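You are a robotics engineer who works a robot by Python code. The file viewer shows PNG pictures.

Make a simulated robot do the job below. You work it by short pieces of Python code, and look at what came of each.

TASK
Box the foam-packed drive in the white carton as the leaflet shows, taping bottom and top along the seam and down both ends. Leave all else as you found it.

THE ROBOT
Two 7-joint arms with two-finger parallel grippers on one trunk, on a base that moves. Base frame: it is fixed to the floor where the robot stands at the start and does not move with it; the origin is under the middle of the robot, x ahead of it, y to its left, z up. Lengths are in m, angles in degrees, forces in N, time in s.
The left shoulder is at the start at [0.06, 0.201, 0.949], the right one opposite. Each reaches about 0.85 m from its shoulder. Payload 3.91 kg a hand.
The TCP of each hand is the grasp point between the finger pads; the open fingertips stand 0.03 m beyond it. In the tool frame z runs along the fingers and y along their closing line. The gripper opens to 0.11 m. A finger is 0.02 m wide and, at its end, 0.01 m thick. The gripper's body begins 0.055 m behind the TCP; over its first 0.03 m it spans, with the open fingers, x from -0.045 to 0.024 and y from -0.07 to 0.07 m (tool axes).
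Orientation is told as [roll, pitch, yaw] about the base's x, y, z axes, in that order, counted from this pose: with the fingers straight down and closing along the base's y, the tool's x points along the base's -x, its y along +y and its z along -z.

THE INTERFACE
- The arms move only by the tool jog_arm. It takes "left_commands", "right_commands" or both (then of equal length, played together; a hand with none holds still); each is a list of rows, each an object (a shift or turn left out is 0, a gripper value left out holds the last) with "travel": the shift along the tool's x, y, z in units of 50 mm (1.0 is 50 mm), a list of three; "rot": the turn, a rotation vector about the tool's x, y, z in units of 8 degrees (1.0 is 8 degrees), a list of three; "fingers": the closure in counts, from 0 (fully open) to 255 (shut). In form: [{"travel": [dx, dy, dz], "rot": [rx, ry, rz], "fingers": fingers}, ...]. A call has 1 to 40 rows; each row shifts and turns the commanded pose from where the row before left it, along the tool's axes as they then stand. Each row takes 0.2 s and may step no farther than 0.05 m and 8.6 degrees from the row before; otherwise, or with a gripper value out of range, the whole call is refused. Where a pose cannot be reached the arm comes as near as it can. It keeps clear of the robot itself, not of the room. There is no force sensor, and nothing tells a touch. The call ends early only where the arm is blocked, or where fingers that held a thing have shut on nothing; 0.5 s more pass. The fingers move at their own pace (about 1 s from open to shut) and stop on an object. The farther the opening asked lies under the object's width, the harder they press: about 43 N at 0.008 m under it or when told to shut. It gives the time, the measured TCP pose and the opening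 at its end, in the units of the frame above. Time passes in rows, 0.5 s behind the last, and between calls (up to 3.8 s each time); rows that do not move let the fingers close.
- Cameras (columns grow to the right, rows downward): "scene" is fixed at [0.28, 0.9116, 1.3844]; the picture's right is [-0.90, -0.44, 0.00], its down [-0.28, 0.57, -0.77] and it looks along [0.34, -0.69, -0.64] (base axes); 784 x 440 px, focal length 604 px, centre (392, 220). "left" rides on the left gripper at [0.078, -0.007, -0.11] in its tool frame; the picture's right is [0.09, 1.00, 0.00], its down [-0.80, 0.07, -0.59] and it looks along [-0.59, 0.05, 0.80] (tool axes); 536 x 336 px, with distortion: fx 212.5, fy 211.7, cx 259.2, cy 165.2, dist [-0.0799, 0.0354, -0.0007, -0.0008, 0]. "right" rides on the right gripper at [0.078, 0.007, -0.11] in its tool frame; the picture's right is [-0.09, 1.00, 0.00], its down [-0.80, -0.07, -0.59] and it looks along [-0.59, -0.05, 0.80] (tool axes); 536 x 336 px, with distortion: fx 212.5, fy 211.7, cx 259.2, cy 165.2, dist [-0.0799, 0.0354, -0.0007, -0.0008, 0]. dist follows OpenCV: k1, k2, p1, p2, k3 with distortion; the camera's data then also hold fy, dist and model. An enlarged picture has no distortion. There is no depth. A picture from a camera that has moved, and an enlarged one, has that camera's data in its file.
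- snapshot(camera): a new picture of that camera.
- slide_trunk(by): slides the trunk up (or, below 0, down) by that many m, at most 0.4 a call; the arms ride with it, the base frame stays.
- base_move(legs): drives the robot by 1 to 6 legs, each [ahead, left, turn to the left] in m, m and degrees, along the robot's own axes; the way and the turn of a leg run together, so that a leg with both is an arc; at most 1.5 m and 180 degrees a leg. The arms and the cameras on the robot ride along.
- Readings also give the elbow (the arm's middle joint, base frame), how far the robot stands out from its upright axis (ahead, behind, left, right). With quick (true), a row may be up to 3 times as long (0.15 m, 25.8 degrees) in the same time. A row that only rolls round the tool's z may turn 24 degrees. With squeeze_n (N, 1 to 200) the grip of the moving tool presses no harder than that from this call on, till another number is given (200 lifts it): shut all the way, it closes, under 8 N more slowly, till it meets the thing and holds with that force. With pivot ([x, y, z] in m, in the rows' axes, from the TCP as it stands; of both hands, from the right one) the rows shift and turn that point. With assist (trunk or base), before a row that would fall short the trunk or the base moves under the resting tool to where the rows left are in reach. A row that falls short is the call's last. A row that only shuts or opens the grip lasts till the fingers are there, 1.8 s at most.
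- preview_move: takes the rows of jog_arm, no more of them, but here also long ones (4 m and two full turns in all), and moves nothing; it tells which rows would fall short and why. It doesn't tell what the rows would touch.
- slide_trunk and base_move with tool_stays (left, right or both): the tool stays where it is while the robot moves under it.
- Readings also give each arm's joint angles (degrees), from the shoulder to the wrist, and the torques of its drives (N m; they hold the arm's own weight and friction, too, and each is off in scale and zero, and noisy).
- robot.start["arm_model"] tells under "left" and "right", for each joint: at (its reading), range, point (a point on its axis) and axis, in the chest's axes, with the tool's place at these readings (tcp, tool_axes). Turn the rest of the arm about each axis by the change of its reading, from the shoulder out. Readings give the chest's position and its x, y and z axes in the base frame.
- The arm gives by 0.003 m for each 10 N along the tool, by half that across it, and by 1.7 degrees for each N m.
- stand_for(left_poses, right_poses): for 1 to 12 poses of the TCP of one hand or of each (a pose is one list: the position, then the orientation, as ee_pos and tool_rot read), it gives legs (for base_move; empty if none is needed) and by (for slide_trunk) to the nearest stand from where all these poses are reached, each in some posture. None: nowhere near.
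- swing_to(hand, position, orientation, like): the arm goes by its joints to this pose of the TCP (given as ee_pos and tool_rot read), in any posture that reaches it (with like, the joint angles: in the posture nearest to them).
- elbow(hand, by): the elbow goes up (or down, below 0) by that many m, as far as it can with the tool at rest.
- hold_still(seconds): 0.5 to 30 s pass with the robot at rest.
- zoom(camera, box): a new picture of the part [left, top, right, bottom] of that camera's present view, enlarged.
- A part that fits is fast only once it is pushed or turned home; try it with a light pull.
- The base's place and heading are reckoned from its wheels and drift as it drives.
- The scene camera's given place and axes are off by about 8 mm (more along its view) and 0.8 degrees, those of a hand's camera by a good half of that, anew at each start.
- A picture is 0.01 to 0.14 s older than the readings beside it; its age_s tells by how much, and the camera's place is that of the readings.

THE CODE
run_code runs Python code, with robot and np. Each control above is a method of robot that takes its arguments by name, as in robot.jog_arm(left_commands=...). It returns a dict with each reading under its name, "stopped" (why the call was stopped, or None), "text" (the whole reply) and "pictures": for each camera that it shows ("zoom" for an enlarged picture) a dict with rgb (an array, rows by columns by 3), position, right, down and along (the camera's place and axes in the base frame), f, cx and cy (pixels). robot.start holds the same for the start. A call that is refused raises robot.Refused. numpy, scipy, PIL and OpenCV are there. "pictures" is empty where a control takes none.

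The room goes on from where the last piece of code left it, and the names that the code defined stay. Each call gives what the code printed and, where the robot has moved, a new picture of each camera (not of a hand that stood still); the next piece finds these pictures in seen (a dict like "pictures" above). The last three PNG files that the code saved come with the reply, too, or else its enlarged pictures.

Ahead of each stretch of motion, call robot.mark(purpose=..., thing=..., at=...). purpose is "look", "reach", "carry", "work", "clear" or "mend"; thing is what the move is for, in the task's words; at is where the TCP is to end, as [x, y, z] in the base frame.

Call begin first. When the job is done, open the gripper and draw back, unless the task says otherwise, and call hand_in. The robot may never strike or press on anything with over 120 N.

Request:
begin()

```text
The code runs in /workdir/runs/start0.
t: 0.0
left_ee_pos: [0.2915, 0.4279, 0.9647]
left_tool_rot: [-0.2, 0.1, 0.0]
left_gripper_width: 0.1098
left_joint angles: [28.4, -6.9, -2.0, 105.9, -18.4, 71.3, -26.0]
left_joint torques: [-1.33, -6.01, 1.56, -5.69, 0.02, 0.05, 0.11]
left_elbow: [0.023, 0.2985, 1.2697]
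right_ee_pos: [0.3038, 0.0561, 0.9976]
right_tool_rot: [-0.1, -0.1, -0.1]
right_gripper_width: 0.1099
right_joint angles: [-64.9, 24.9, -15.0, 96.0, -6.6, 75.5, 52.9]
right_joint torques: [-2.68, -7.89, 1.24, -6.23, 0.03, 0.04, 0.04]
right_elbow: [0.1217, -0.1879, 1.279]
trunk travel left (down, up): [-0.393, 0.197]
robot x, y, heading: [-0.001, -0.0019, 0.2]
stands out: [0.356, 0.287, 0.499, 0.293]
chest position: [0.0005, 0.0005, 0.9486]
chest axes: [[1.0, 0.0, -0.0009], [0.0, 1.0, -0.001], [0.0009, 0.001, 1.0]]
at 0 s; pictures: scene, right, left
```

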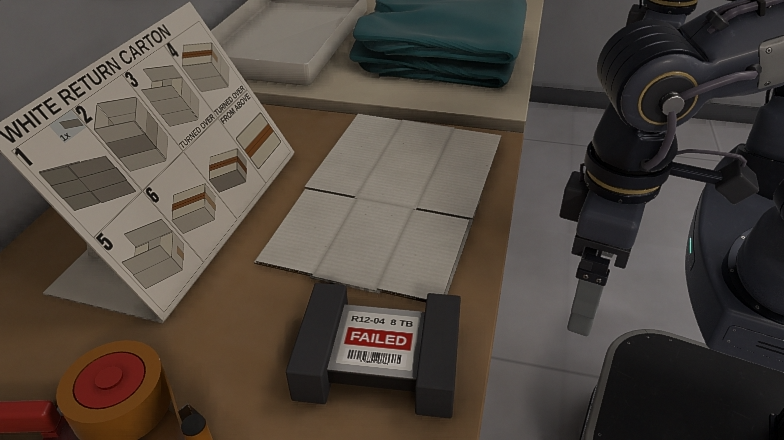

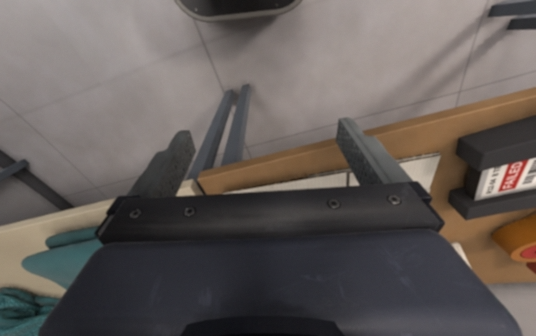

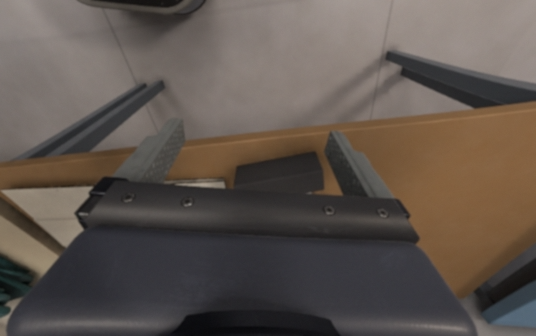

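```python
import numpy as np, cv2, json
from PIL import Image
print({k:v for k,v in robot.start.items() if k not in('pictures','text')})
def save(p,name):
    Image.fromarray(np.asarray(p['rgb']).astype(np.uint8)).save(name)
def zoom(cam,box,name):
    r=robot.zoom(camera=cam,box=box); p=r['pictures']['zoom']; save(p,name); return p
z=zoom('scene',[0,0,310,174],'a.png')
print({k:v for k,v in z.items() if k!='rgb'}, z['rgb'].shape)
z=zoom('scene',[0,130,330,330],'b.png')
z=zoom('scene',[230,100,530,320],'c.png')
```

```text
{'stopped': None, 't': 0.0, 'left_ee_pos': [0.2915, 0.4279, 0.9647], 'left_tool_rot': [-0.2, 0.1, 0.0], 'left_gripper_width': 0.1098, 'left_joint angles': [28.4, -6.9, -2.0, 105.9, -18.4, 71.3, -26.0], 'left_joint torques': [-1.33, -6.01, 1.56, -5.69, 0.02, 0.05, 0.11], 'left_elbow': [0.023, 0.2985, 1.2697], 'right_ee_pos': [0.3038, 0.0561, 0.9976], 'right_tool_rot': [-0.1, -0.1, -0.1], 'right_gripper_width': 0.1099, 'right_joint angles': [-64.9, 24.9, -15.0, 96.0, -6.6, 75.5, 52.9], 'right_joint torques': [-2.68, -7.89, 1.24, -6.23, 0.03, 0.04, 0.04], 'right_elbow': [0.1217, -0.1879, 1.279], 'trunk travel left (down, up)': [-0.393, 0.197], 'robot x, y, heading': [-0.001, -0.0019, 0.2], 'stands out': [0.356, 0.287, 0.499, 0.293], 'chest position': [0.0005, 0.0005, 0.9486], 'chest axes': [[1.0, 0.0, -0.0009], [0.0, 1.0, -0.001], [0.0009, 0.001, 1.0]], 'arm_model': {'left': {'at': [28.43, -6.85, -1.98, 105.91, -18.39, 71.34, -25.98], 'range': [[-129.0, 129.0], [-84.0, 118.0], [-147.0, 147.0], [2.0, 152.0], [-164.0, 164.0], [-115.0, 115.0], [-172.0, 172.0]], 'point': [[0.0593, 0.1454, -0.1508], [0.0592, 0.2005, 0.0005], [0.0484, 0.2295, 0.097], [0.0234, 0.2972, 0.3224], [0.1085, 0.3386, 0.2906], [0.2893, 0.4267, 0.2232], [0.2895, 0.4268, 0.1532]], 'axis':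 [[-0.0008, 0.342, 0.9397], [-0.4758, 0.8264, -0.3011], [0.1058, -0.2861, -0.9523], [-0.5058, 0.8091, -0.2993], [-0.8524, -0.4152, 0.318], [-0.438, 0.899, -0.0003], [-0.002, -0.0007, 1.0]], 'slides': [False, False, False, False, False, False, False], 'tcp': [0.2897, 0.4268, 0.0182], 'tool_axes': [[-1.0, 0.0001, -0.002], [0.0001, 1.0, 0.0007], [0.002, 0.0007, -1.0]]}, 'right': {'at': [-64.87, 24.87, -15.02, 96.02, -6.63, 75.54, 52.88], 'range': [[-129.0, 129.0], [-84.0, 118.0], [-147.0, 147.0], [2.0, 152.0], [-164.0, 164.0], [-115.0, 115.0], [-172.0, 172.0]], 'point': [[0.0593, -0.147, -0.1511], [0.0592, -0.2024, 0.0001], [0.0772, -0.1977, 0.0998], [0.1192, -0.187, 0.3323], [0.1776, -0.1099, 0.3076], [0.3017, 0.054, 0.2549], [0.3018, 0.054, 0.1849]], 'axis': [[0.0008, 0.3438, -0.939], [-0.9055, 0.3987, 0.1452], [0.1777, 0.0455, 0.9831], [-0.7747, 0.6225, 0.1112], [0.5849, 0.7723, -0.2481], [-0.7973, 0.6036, -0.0006], [0.0015, 0.0009, -1.0]], 'slides': [False, False, False, False, False, False, False], 'tcp': [0.302, 0.0542, 0.0499], 'tool_axes': [[-1.0, 0.0002, -0.0015], [0.0002, 1.0, 0.0009], [0.0015, 0.0009, -1.0]]}}}
{'position': array([0.28  , 0.9116, 1.3844]), 'right': array([-0.8978, -0.4404,  0.    ]), 'down': array([-0.2813,  0.5735, -0.7694]), 'along': array([ 0.3388, -0.6908, -0.6387]), 'f': 1528.5, 'cx': 991.3, 'cy': 556.3, 'age_s': 0.029} (440, 784, 3)
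at 0 s; pictures: a.png, b.png, c.png
```

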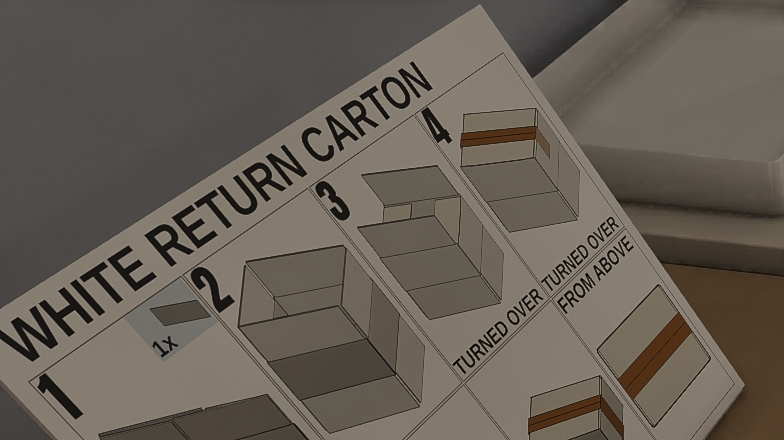

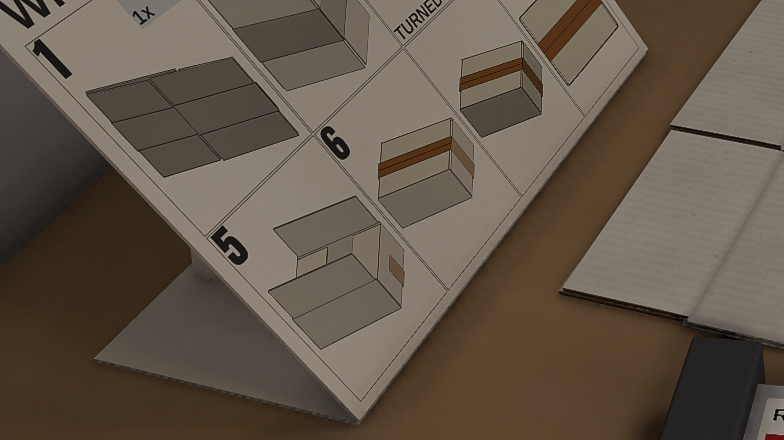

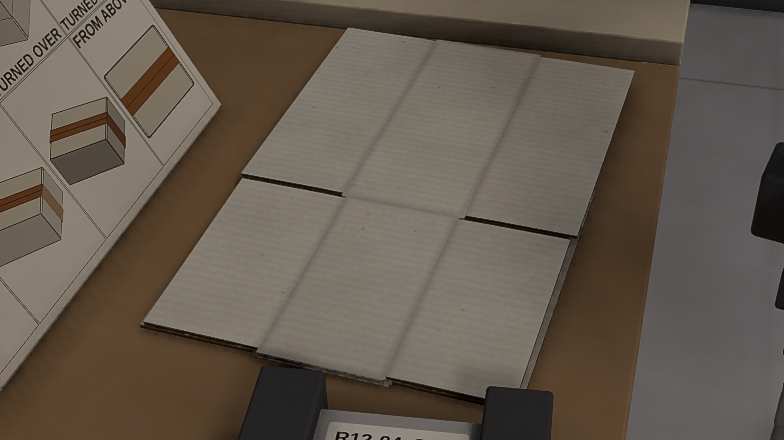

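```python
S0=robot.start['pictures']['scene']
def mosaic(cam,box,scale=5):
    # high-res mosaic in scene pixel coords
    l,t,r,b=box
    W=int((r-l)*scale);H=int((b-t)*scale)
    out=np.zeros((H,W,3),np.uint8)
    w=784/scale;h=440/scale
    ys=np.arange(t,b,h*0.95);xs=np.arange(l,r,w*0.95)
    for y in ys:
        for x in xs:
            x0=int(min(x,784-w));y0=int(min(y,440-h))
            p=robot.zoom(camera=cam,box=[x0,y0,int(x0+w),int(y0+h)])['pictures']['zoom']
            k=p['f']/604.
            # scene u = (U-cx)/k+392
            M=np.array([[scale/k,0,scale*(392-p['cx']/k-l)],[0,scale/k,scale*(220-p['cy']/k-t)]])
            im=cv2.warpAffine(np.asarray(p['rgb']).astype(np.uint8),M,(W,H))
            m=cv2.warpAffine(np.ones(p['rgb'].shape[:2],np.uint8)*255,M,(W,H))>254
            out[m]=im[m]
    return out
mo=mosaic('scene',[0,0,300,330],5)
src=np.float32([[-15,133],[190,2],[295,153],[163,321]])*5
dst=np.float32([[0,0],[1400,0],[1400,1000],[0,1000]])
im=cv2.warpPerspective(mo,cv2.getPerspectiveTransform(src,dst),(1400,1000))
Image.fromarray(np.clip(im*1.6,0,255).astype(np.uint8)).save('a.png')
z=zoom('scene',[0,310,230,440],'b.png')
z=zoom('scene',[260,270,520,425],'c.png')
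```

```text
at 0 s; pictures: a.png, b.png, c.png
```

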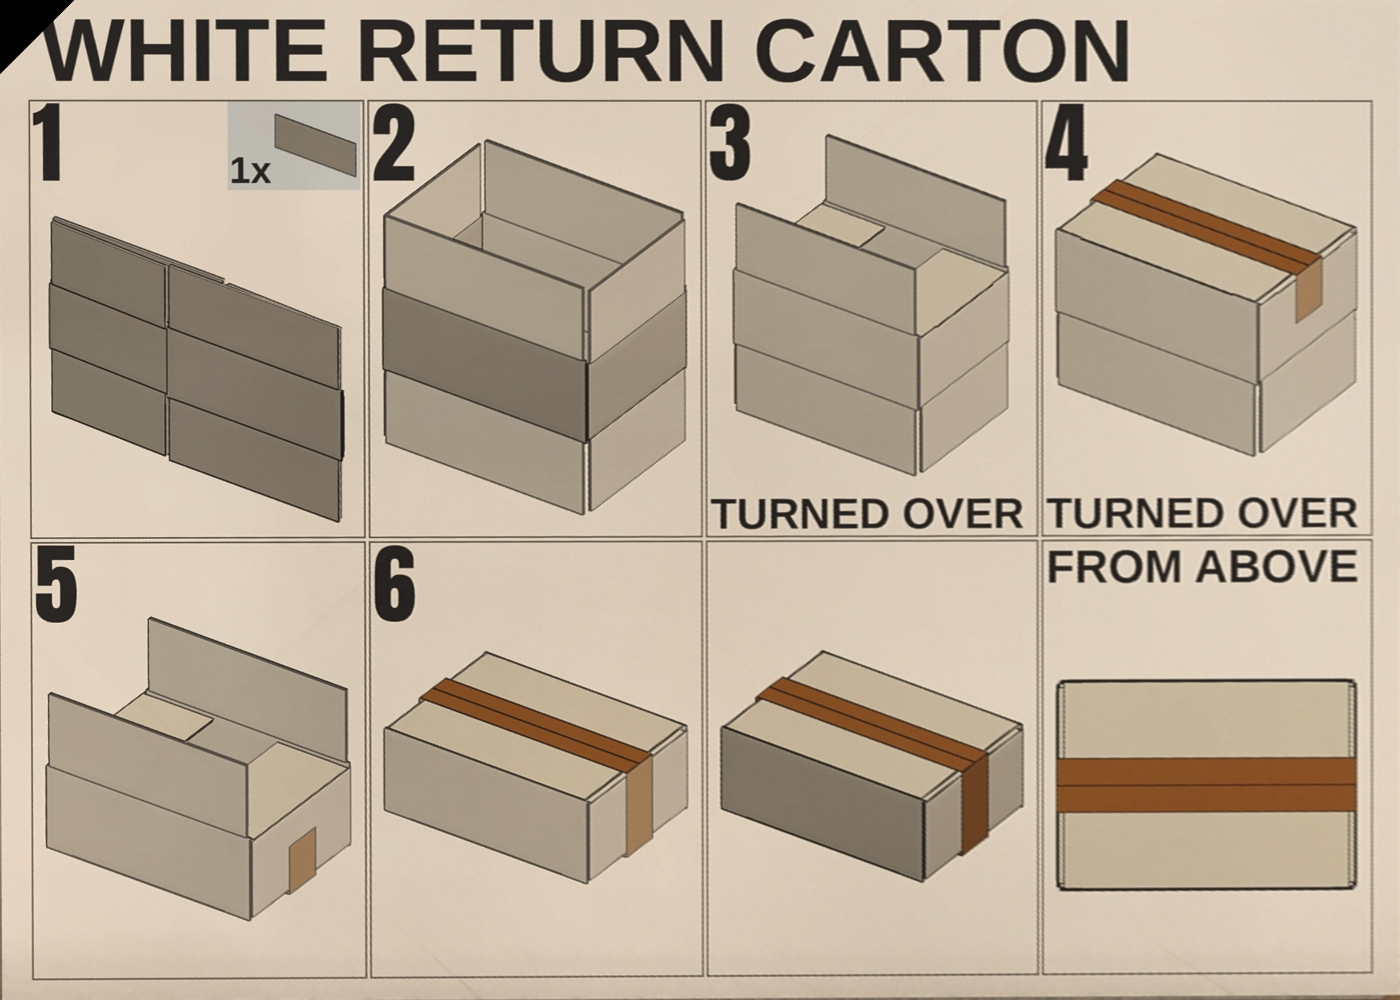

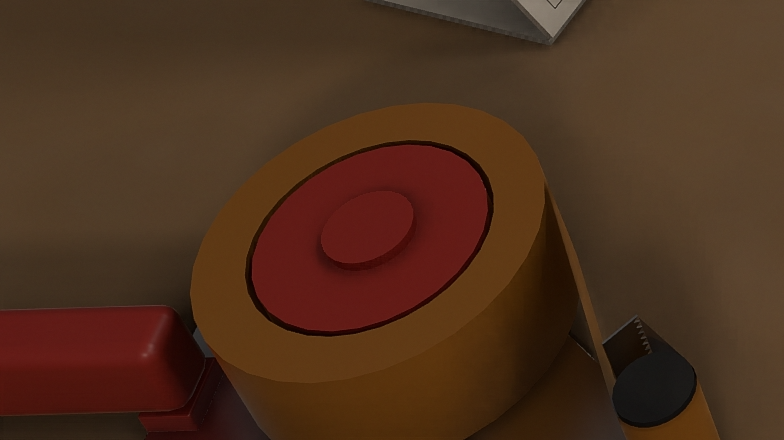

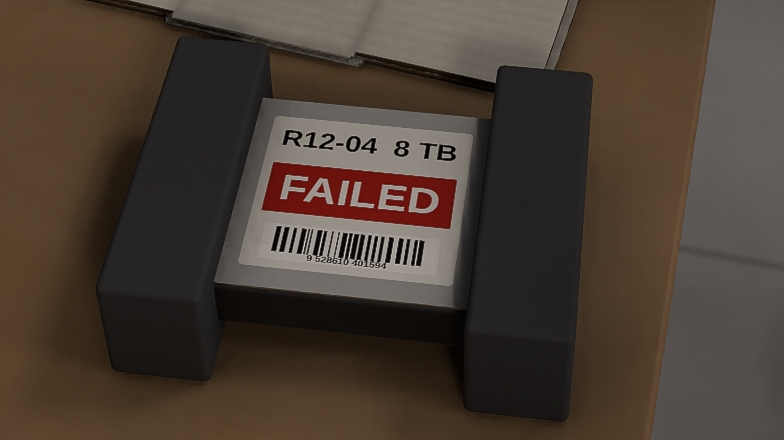

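```python
zr=zoom('right',[380,80,536,290],'a.png')
zr2=zoom('right',[170,110,450,290],'b.png')
zl=zoom('left',[140,100,380,250],'c.png')
for z in (zr,zr2,zl): print({k:v for k,v in z.items() if k!='rgb'}, z['rgb'].shape)
```

```text
{'position': array([0.2254, 0.0623, 1.1061]), 'right': array([ 0.0893,  0.996 , -0.0013]), 'down': array([ 0.8004, -0.071 ,  0.5953]), 'along': array([ 0.5928, -0.0542, -0.8035]), 'f': 319.0, 'cx': 95.1, 'cy': 134.2, 'age_s': 0.038} (332, 536, 3)
{'position': array([0.2254, 0.0623, 1.1061]), 'right': array([ 0.0893,  0.996 , -0.0013]), 'down': array([ 0.8004, -0.071 ,  0.5953]), 'along': array([ 0.5928, -0.0542, -0.8035]), 'f': 372.2, 'cx': 173.2, 'cy': 101.2, 'age_s': 0.038} (332, 536, 3)
{'position': array([0.2138, 0.4226, 1.075 ]), 'right': array([-0.0887,  0.996 , -0.0019]), 'down': array([0.801 , 0.0725, 0.5942]), 'along': array([ 0.592 ,  0.0512, -0.8043]), 'f': 453.3, 'cx': 265.7, 'cy': 143.6, 'age_s': 0.018} (332, 536, 3)
at 0 s; pictures: a.png, b.png, c.png
```

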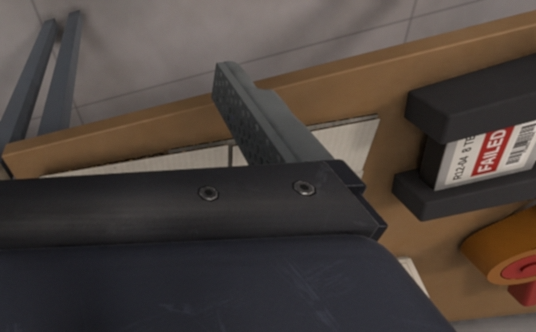

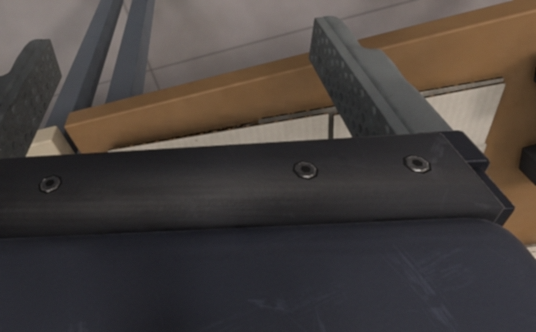

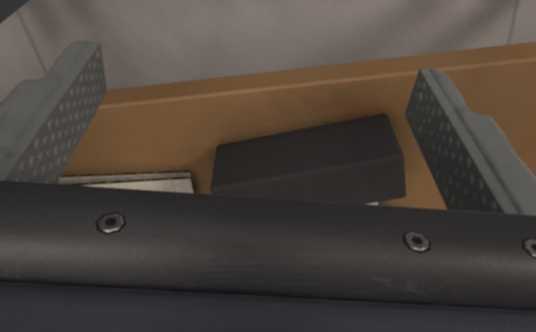

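```python
def ray(p,uv):
    u,v=uv
    if 'dist' in p and p.get('dist') is not None:
        K=np.array([[p['f'],0,p['cx']],[0,p.get('fy',p['f']),p['cy']],[0,0,1.]])
        x,y=cv2.undistortPoints(np.array([[[u,v]]],float),K,np.array(p['dist'],float))[0,0]
    else:
        x=(u-p['cx'])/p['f'];y=(v-p['cy'])/p['f']
    d=np.array(p['along'])+x*np.array(p['right'])+y*np.array(p['down'])
    return np.array(p['position'],float),d/np.linalg.norm(d)
def onz(p,uv,z):
    o,d=ray(p,uv);return o+d*(z-o[2])/d[2]
def onplane(p,uv,p0,n):
    o,d=ray(p,uv);n=np.array(n,float);return o+d*((np.array(p0)-o)@n)/(d@n)
def tri(*obs):
    A=np.zeros((3,3));b=np.zeros(3);R=[]
    for p,uv in obs:
        o,d=ray(p,uv);M=np.eye(3)-np.outer(d,d);A+=M;b+=M@o;R.append((o,M))
    X=np.linalg.solve(A,b)
    return X.round(4),[round(float(np.linalg.norm(M@(X-o))),4) for o,M in R]
def proj(p,X):
    d=np.array(X,float)-p['position'];z=d@p['along'];x=d@p['right']/z;y=d@p['down']/z
    if p.get('dist') is not None:
        k1,k2,p1,p2,k3=p['dist'];r2=x*x+y*y;s=1+k1*r2+k2*r2*r2
        x,y=x*s+2*p1*x*y+p2*(r2+2*x*x),y*s+p1*(r2+2*y*y)+2*p2*x*y
    return np.array([p['cx']+p['f']*x,p['cy']+p.get('fy',p['f'])*y]).T
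np.set_printoptions(suppress=True,precision=4,linewidth=150)
zc=zoom('scene',[230,100,530,320],'t.png');zd=zoom('scene',[260,270,520,425],'t.png')
import os;os.remove('t.png')
print('carton corner',tri((zl,(191,176)),(zr,(379,119)),(zr2,(504,82))))
print('slot',tri((zc,(573,237)),(zr2,(332,114))))
print('table corner',tri((zc,(679,66)),(zr2,(65,123))))
print('foam top',tri((zd,(593,72)),(zl,(212,190)),(zr,(446,115))))
print('foam top2',tri((zd,(575,341)),(zl,(402,153))))
print('foam bottom',tri((zd,(568,420)),(zl,(388,115))))
print('label',tri((zd,(272,116)),(zr,(443,186))))
```

```text
carton corner (array([0.4669, 0.3818, 0.7865]), [0.0012, 0.0014, 0.0002])
slot (array([0.4894, 0.2109, 0.79  ]), [0.0013, 0.0013])
table corner (array([ 0.4907, -0.0879,  0.7761]), [0.0014, 0.0014])
foam top (array([0.4348, 0.4043, 0.8312]), [0.0035, 0.0028, 0.0007])
foam top2 (array([0.3922, 0.5339, 0.8263]), [0.0037, 0.0037])
foam bottom (array([0.392 , 0.5355, 0.7765]), [0.0049, 0.0049])
label (array([0.5564, 0.4782, 0.8161]), [0.0033, 0.0033])
at 0 s; pictures: 022_zoom.png, 023_zoom.png
```

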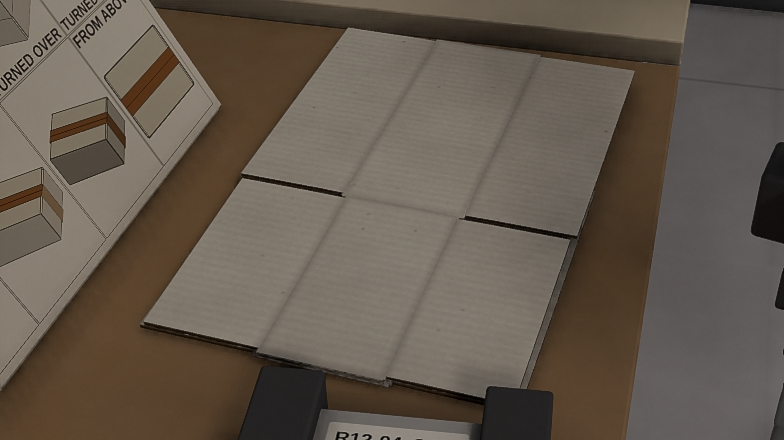

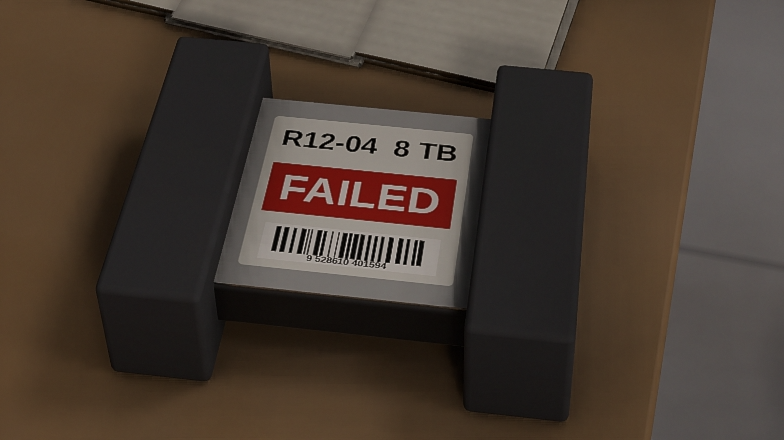

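```python
ZT=0.778
def topview(p,z,xr,yr,res=0.001,gain=1.5,img=None,scale=1):
    xs=np.arange(xr[1],xr[0],-res);ys=np.arange(yr[1],yr[0],-res)
    Y,X=np.meshgrid(ys,xs);P=np.stack([X,Y,np.full_like(X,z)],-1).reshape(-1,3)
    uv=proj(p,P).reshape(X.shape+(2,)).astype(np.float32)*scale
    behind=((P-p['position'])@p['along']).reshape(X.shape)<0.02
    uv[behind]=-10
    src=np.asarray(p['rgb']).astype(np.uint8) if img is None else img
    im=cv2.remap(src,uv[...,0],uv[...,1],cv2.INTER_CUBIC)
    im=np.clip(im*gain,0,255).astype(np.uint8).copy()
    for x in np.arange(np.ceil(xr[0]*10)/10,xr[1],0.1):
        r=int((xr[1]-x)/res);cv2.line(im,(0,r),(im.shape[1],r),(0,255,255),1);cv2.putText(im,'x%.1f'%x,(0,r-2),0,0.45,(0,255,255))
    for y in np.arange(np.ceil(yr[0]*10)/10,yr[1],0.1):
        c=int((yr[1]-y)/res);cv2.line(im,(c,0),(c,im.shape[0]),(0,255,255),1);cv2.putText(im,'y%.1f'%y,(c+2,12),0,0.45,(0,255,255))
    return im
full=mosaic('scene',[0,0,784,440],3)
Image.fromarray(topview(S0,ZT,(0.2,1.15),(-0.3,1.3),0.00125,img=full,scale=3)).save('a.png')
L0=robot.start['pictures']['left'];R0=robot.start['pictures']['right']
Image.fromarray(topview(L0,ZT,(0.2,1.15),(-0.3,1.3),0.00125)).save('b.png')
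Image.fromarray(topview(R0,ZT,(0.2,1.15),(-0.3,1.3),0.00125)).save('c.png')
for n,uv in dict(A=(348,28),B=(437,40),C=(540,55),D=(634,71),E=(242,175),F=(343,195),G=(466,217),H=(576,235),I=(141,323),J=(258,350),K=(388,379)).items():
    print(n,onz(zc,uv,0.786))
for n,uv in dict(a=(180,38),b=(268,44),c=(97,288),d=(213,298),e=(499,66),f=(593,73),g=(466,332),h=(576,341)).items():
    print(n,onz(zd,uv,0.829))
```

```text
A [0.801 0.001 0.786]
B [ 0.7126 -0.0167  0.786 ]
C [ 0.6128 -0.0346  0.786 ]
D [ 0.5236 -0.0465  0.786 ]
E [0.764  0.2522 0.786 ]
F [0.6758 0.2391 0.786 ]
G [0.5744 0.2213 0.786 ]
H [0.4882 0.204  0.786 ]
I [0.7332 0.4346 0.786 ]
J [0.6435 0.421  0.786 ]
K [0.5493 0.4058 0.786 ]
a [0.6068 0.4678 0.829 ]
b [0.5694 0.4536 0.829 ]
c [0.5643 0.5977 0.829 ]
d [0.5214 0.5818 0.829 ]
e [0.471  0.4204 0.829 ]
f [0.4322 0.406  0.829 ]
g [0.427  0.5528 0.829 ]
h [0.388  0.5381 0.829 ]
at 0 s; pictures: a.png, b.png, c.png
```

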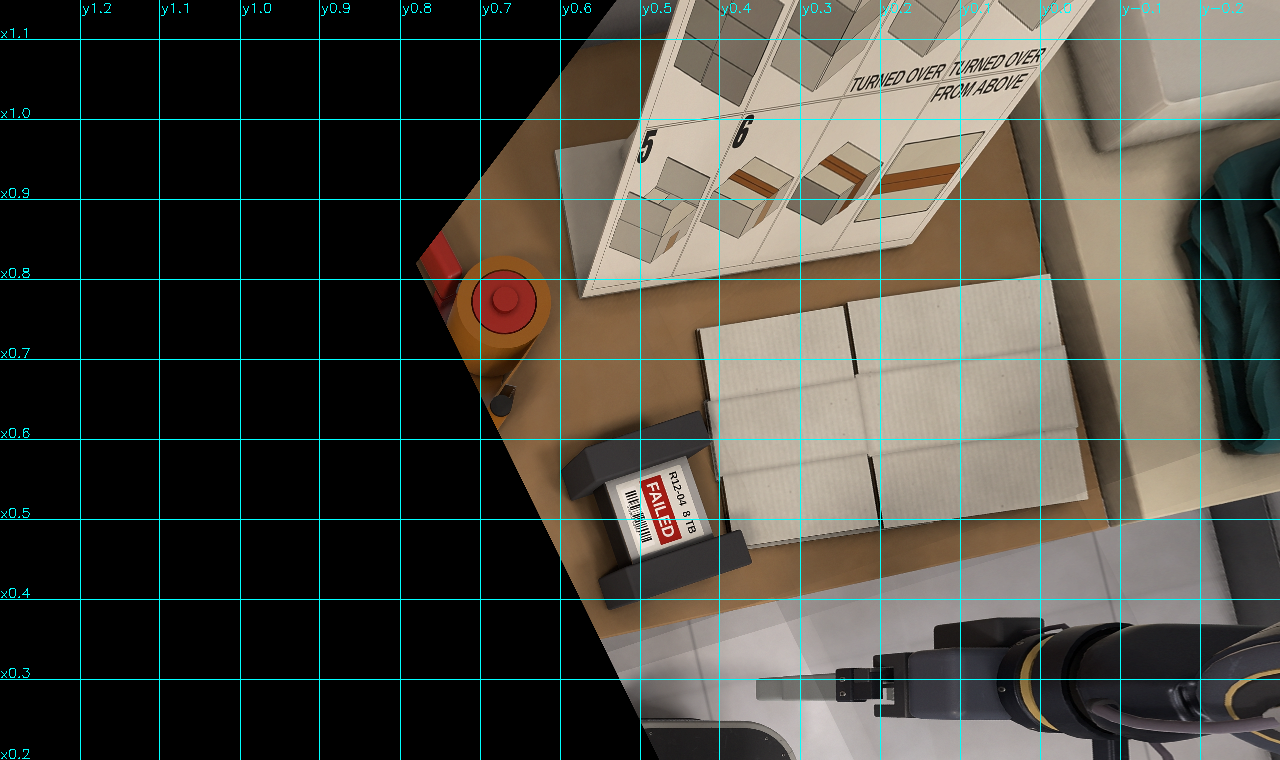

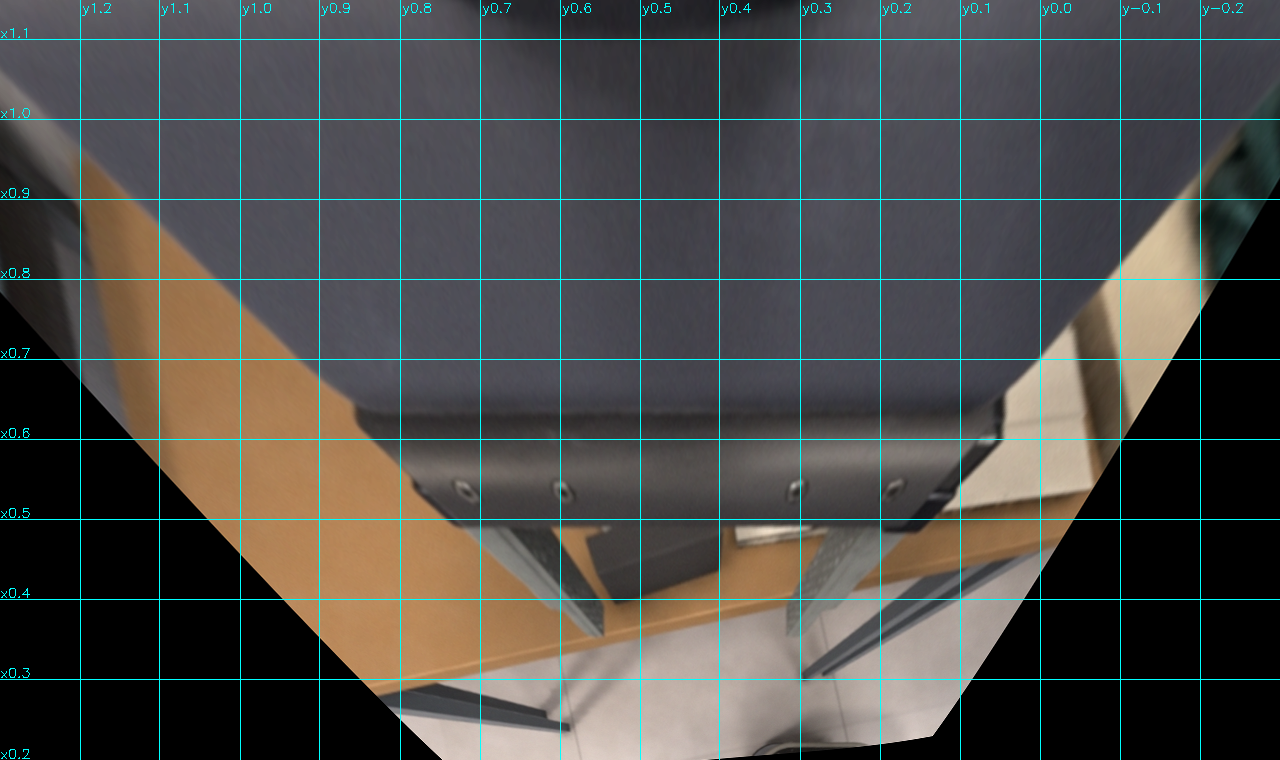

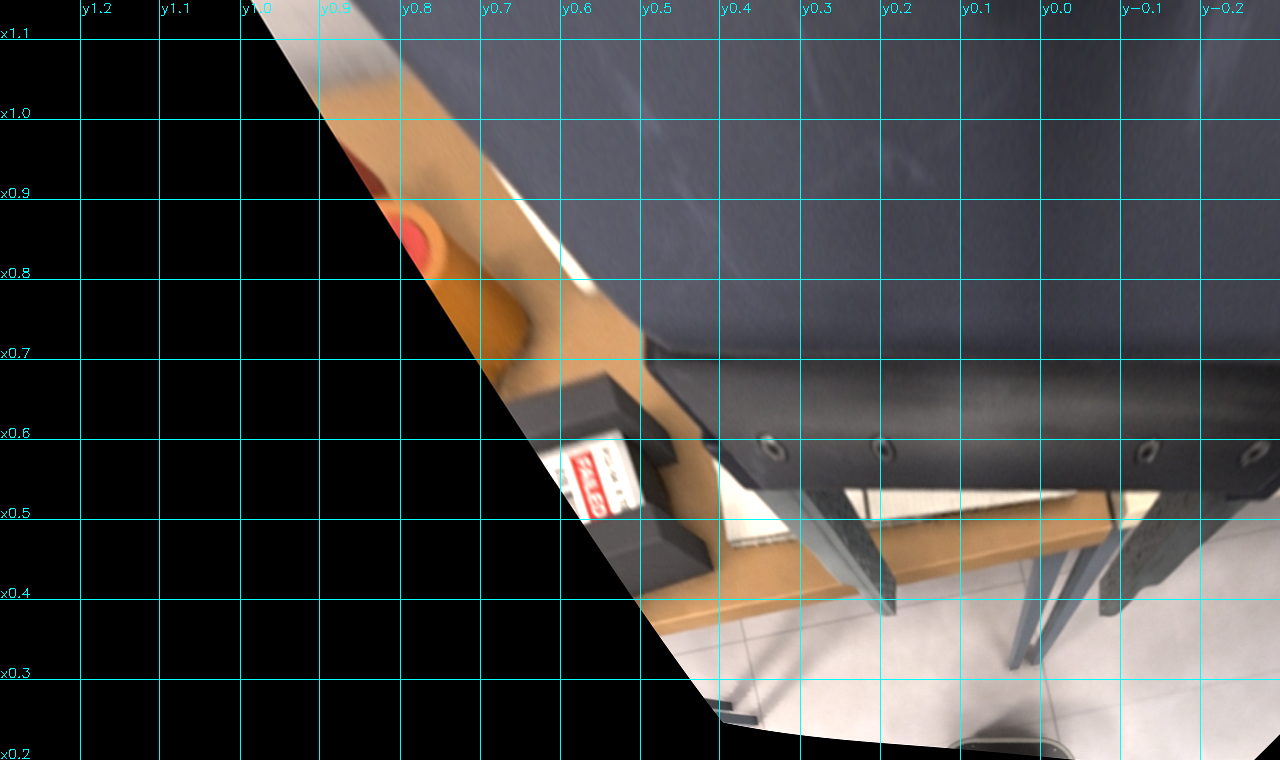

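```python
def zoomg(cam,box,name,g=1.8):
    p=robot.zoom(camera=cam,box=box)['pictures']['zoom']
    im=(255*np.clip(np.asarray(p['rgb'])/255.*g,0,1)**0.85).astype(np.uint8)
    if im.shape[1]<700: im=cv2.resize(im,None,fx=2,fy=2,interpolation=cv2.INTER_CUBIC); p=dict(p);p['f']*=2;p['cx']=p['cx']*2+.5;p['cy']=p['cy']*2+.5;p['rgb']=im
    if name: Image.fromarray(im).save(name)
    return p
g1=zoomg('scene',[130,380,237,440],'a.png',2.5)
z1=zoomg('scene',[380,200,500,310],'b.png',1.5)
z2=zoomg('scene',[245,240,385,310],'c.png',1.5)
```

```text
at 0 s; pictures: a.png, b.png, c.png
```

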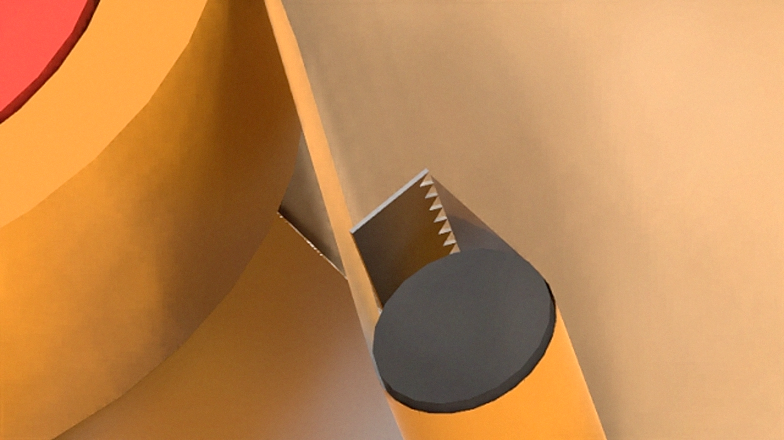

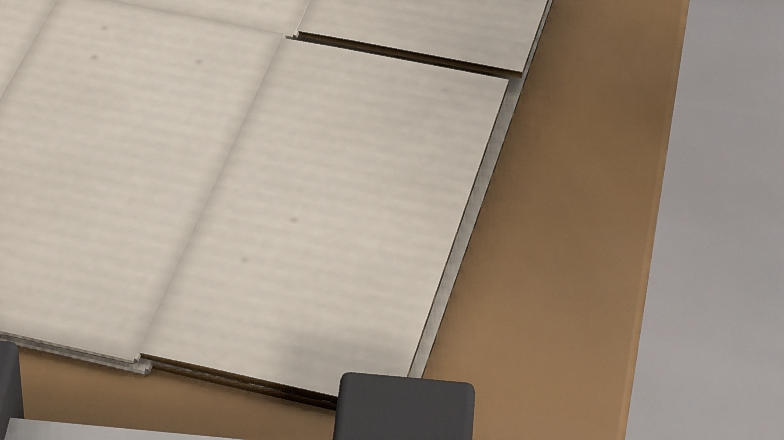

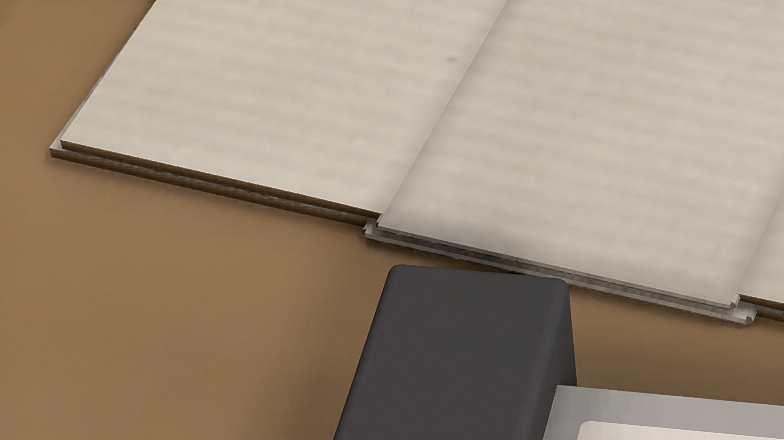

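```python
g2=zoomg('scene',[0,310,230,440],None,2.5)
zr3=zoomg('right',[470,190,536,300],'b.png',1.5)
print(zr3['rgb'].shape)
print('hub',tri((g2,(367,227)),(zr,(533,268))))
im=topview(g2,0.838,(0.55,0.85),(0.6,0.85),0.0003,gain=2.5);Image.fromarray(im).save('a.png')
for n,uv in dict(roller=(465,328),tip=(427,170),broot=(352,233),rl=(373,345),rr=(555,305)).items(): print(n,onz(g1,uv,0.838))
z3=zoomg('scene',[420,100,540,170],'c.png',1.5)
```

```text
(664, 1072, 3)
hub (array([0.736 , 0.6893, 0.8328]), [0.0033, 0.0033])
roller [0.6071 0.6978 0.838 ]
tip [0.6286 0.6806 0.838 ]
broot [0.6312 0.6931 0.838 ]
rl [0.6167 0.7054 0.838 ]
rr [0.5984 0.6896 0.838 ]
at 0 s; pictures: b.png, a.png, c.png
```

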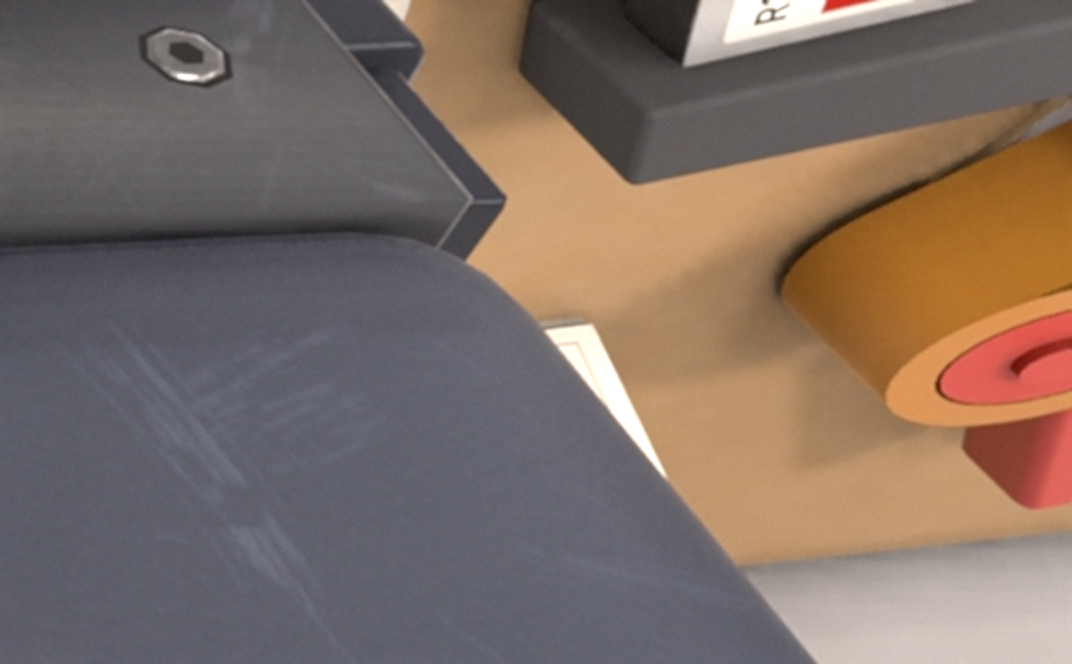

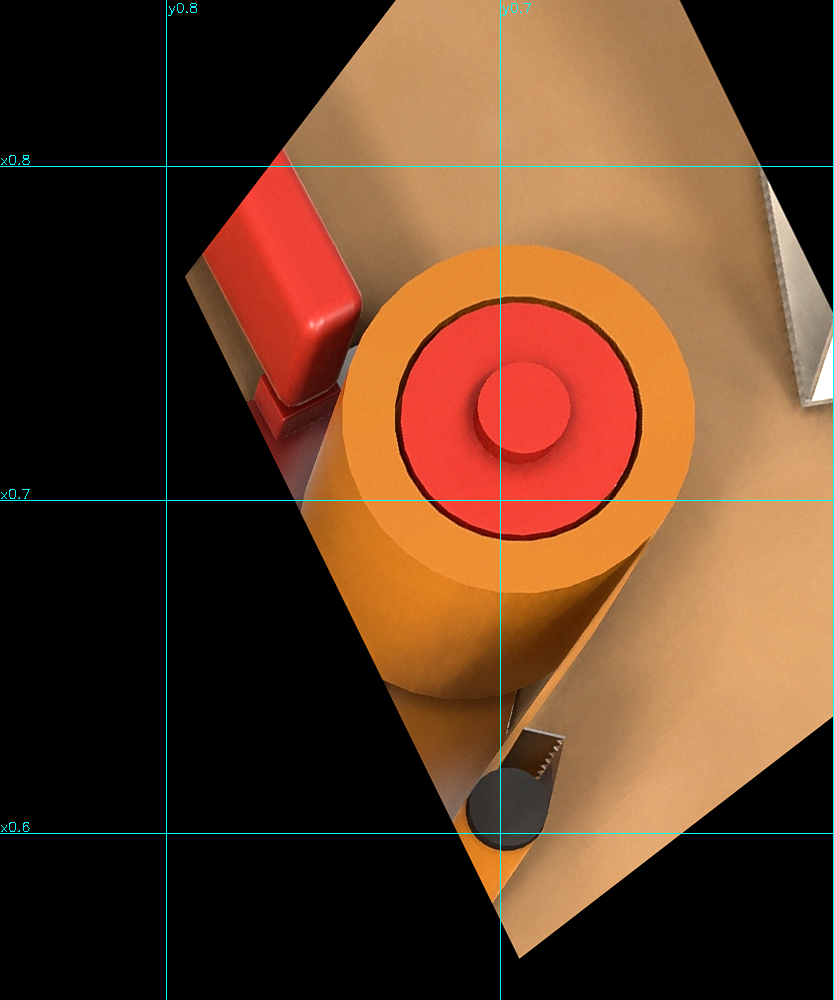

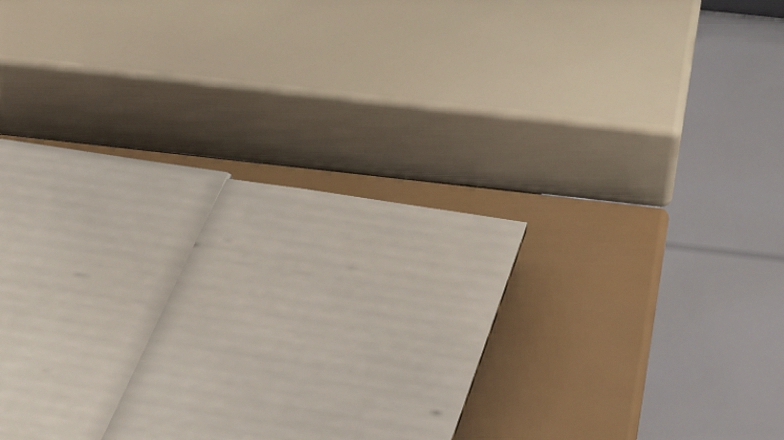

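```python
from scipy.spatial.transform import Rotation as Rot, Slerp
from scipy.optimize import least_squares
AM=robot.start['arm_model']
RD=np.diag([-1.,1,-1])
def rpy2R(r): return Rot.from_euler('xyz',r,degrees=True).as_matrix()@RD
def R2rpy(R): return Rot.from_matrix(R@RD).as_euler('xyz',degrees=True)
def rot(ax,deg):
    ax=np.array(ax,float);return Rot.from_rotvec(ax/np.linalg.norm(ax)*np.radians(deg)).as_matrix()
def fk(h,q,allp=False):
    m=AM[h];R=np.eye(3);t=np.zeros(3);pts=[]
    for i in range(7):
        p=np.array(m['point'][i]);Ri=rot(m['axis'][i],q[i]-m['at'][i])
        pts.append(R@p+t)
        t=t+R@(p-Ri@p);R=R@Ri
    P=R@np.array(m['tcp'])+t;RR=R@np.array(m['tool_axes']).T
    return (P,RR,pts) if allp else (P,RR)
def ik(h,P,R,chest,head,q0=None,w=0.02):
    Rc=rot([0,0,1],head);Pl=Rc.T@(np.array(P)-chest);Rl=Rc.T@R
    rg=np.array(AM[h]['range']);mid=rg.mean(1);hw=(rg[:,1]-rg[:,0])/2
    q0=np.clip(np.array(AM[h]['at'] if q0 is None else q0,float),rg[:,0]+.1,rg[:,1]-.1)
    def f(q):
        p,r=fk(h,q)
        return np.r_[(p-Pl)*30,Rot.from_matrix(r@Rl.T).as_rotvec()*8,w*np.radians(q-q0),w*((q-mid)/hw)**3]
    s=least_squares(f,q0,bounds=(rg[:,0],rg[:,1]),max_nfev=60)
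    p,r,pts=fk(h,s.x,True)
    return s.x.round(0),round(float(np.linalg.norm(p-Pl)),4),Rc@pts[3]+chest
e1=onz(S0,(522.5,140),ZT);e2=onz(S0,(478,438),ZT);print(e1,e2,np.degrees(np.arctan2(e1[0]-e2[0],e2[1]-e1[1])))
e3=onz(zr2,(66,123),ZT);e4=onz(zl,(530,57),ZT);e5=onz(zl,(110,103),ZT);print(e3,e4,e5,np.degrees(np.arctan2(e3[0]-e4[0],e4[1]-e3[1])))
f1=zoomg('scene',[530,160,780,345],'a.png',2.2)
f2=zoomg('right',[320,105,420,190],'b.png',1.5)
```

```text
[ 0.4858 -0.0618  0.778 ] [0.3525 0.5498 0.778 ] 12.289907325447652
[ 0.4876 -0.0851  0.778 ] [0.339  0.6224 0.778 ] [0.4047 0.3195 0.778 ] 11.864923079702008
at 0 s; pictures: a.png, b.png
```

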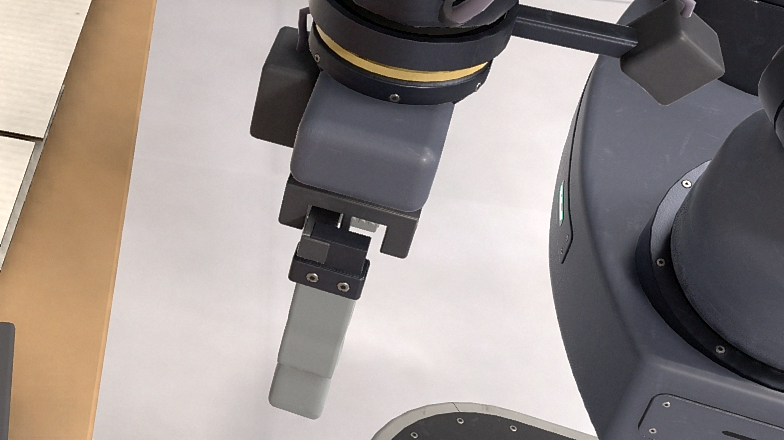

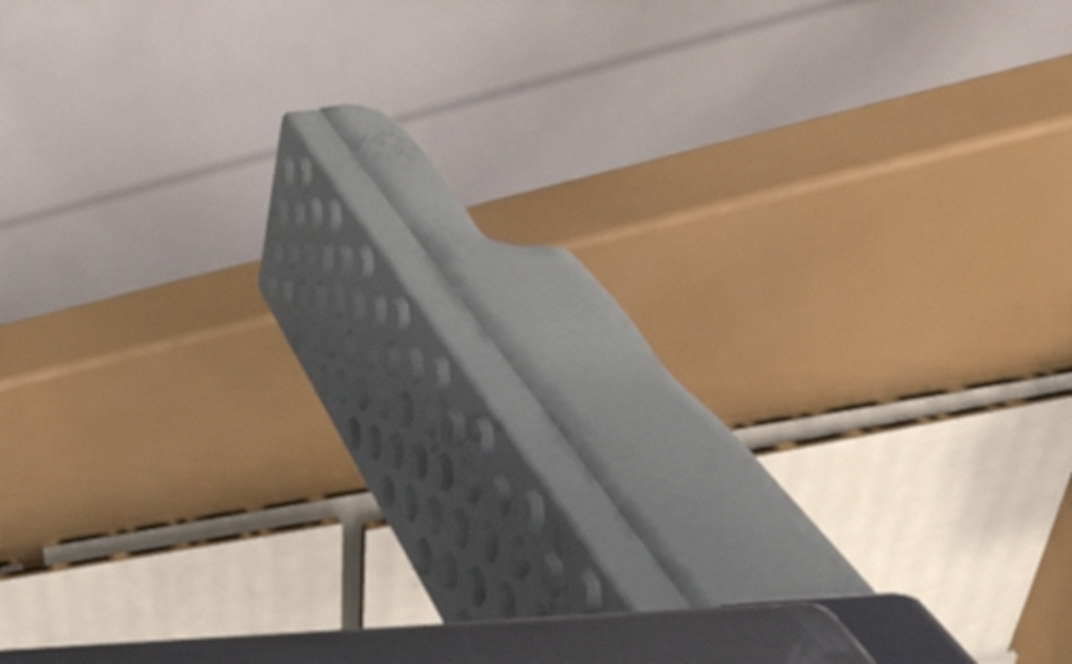

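```python
e1=zoomg('right',[215,160,305,216],'a.png',1.3)
e2=zoomg('right',[285,145,375,201],'b.png',1.3)
e3=zoomg('left',[160,160,250,216],'c.png',1.3)
```

```text
at 0 s; pictures: a.png, b.png, c.png
```

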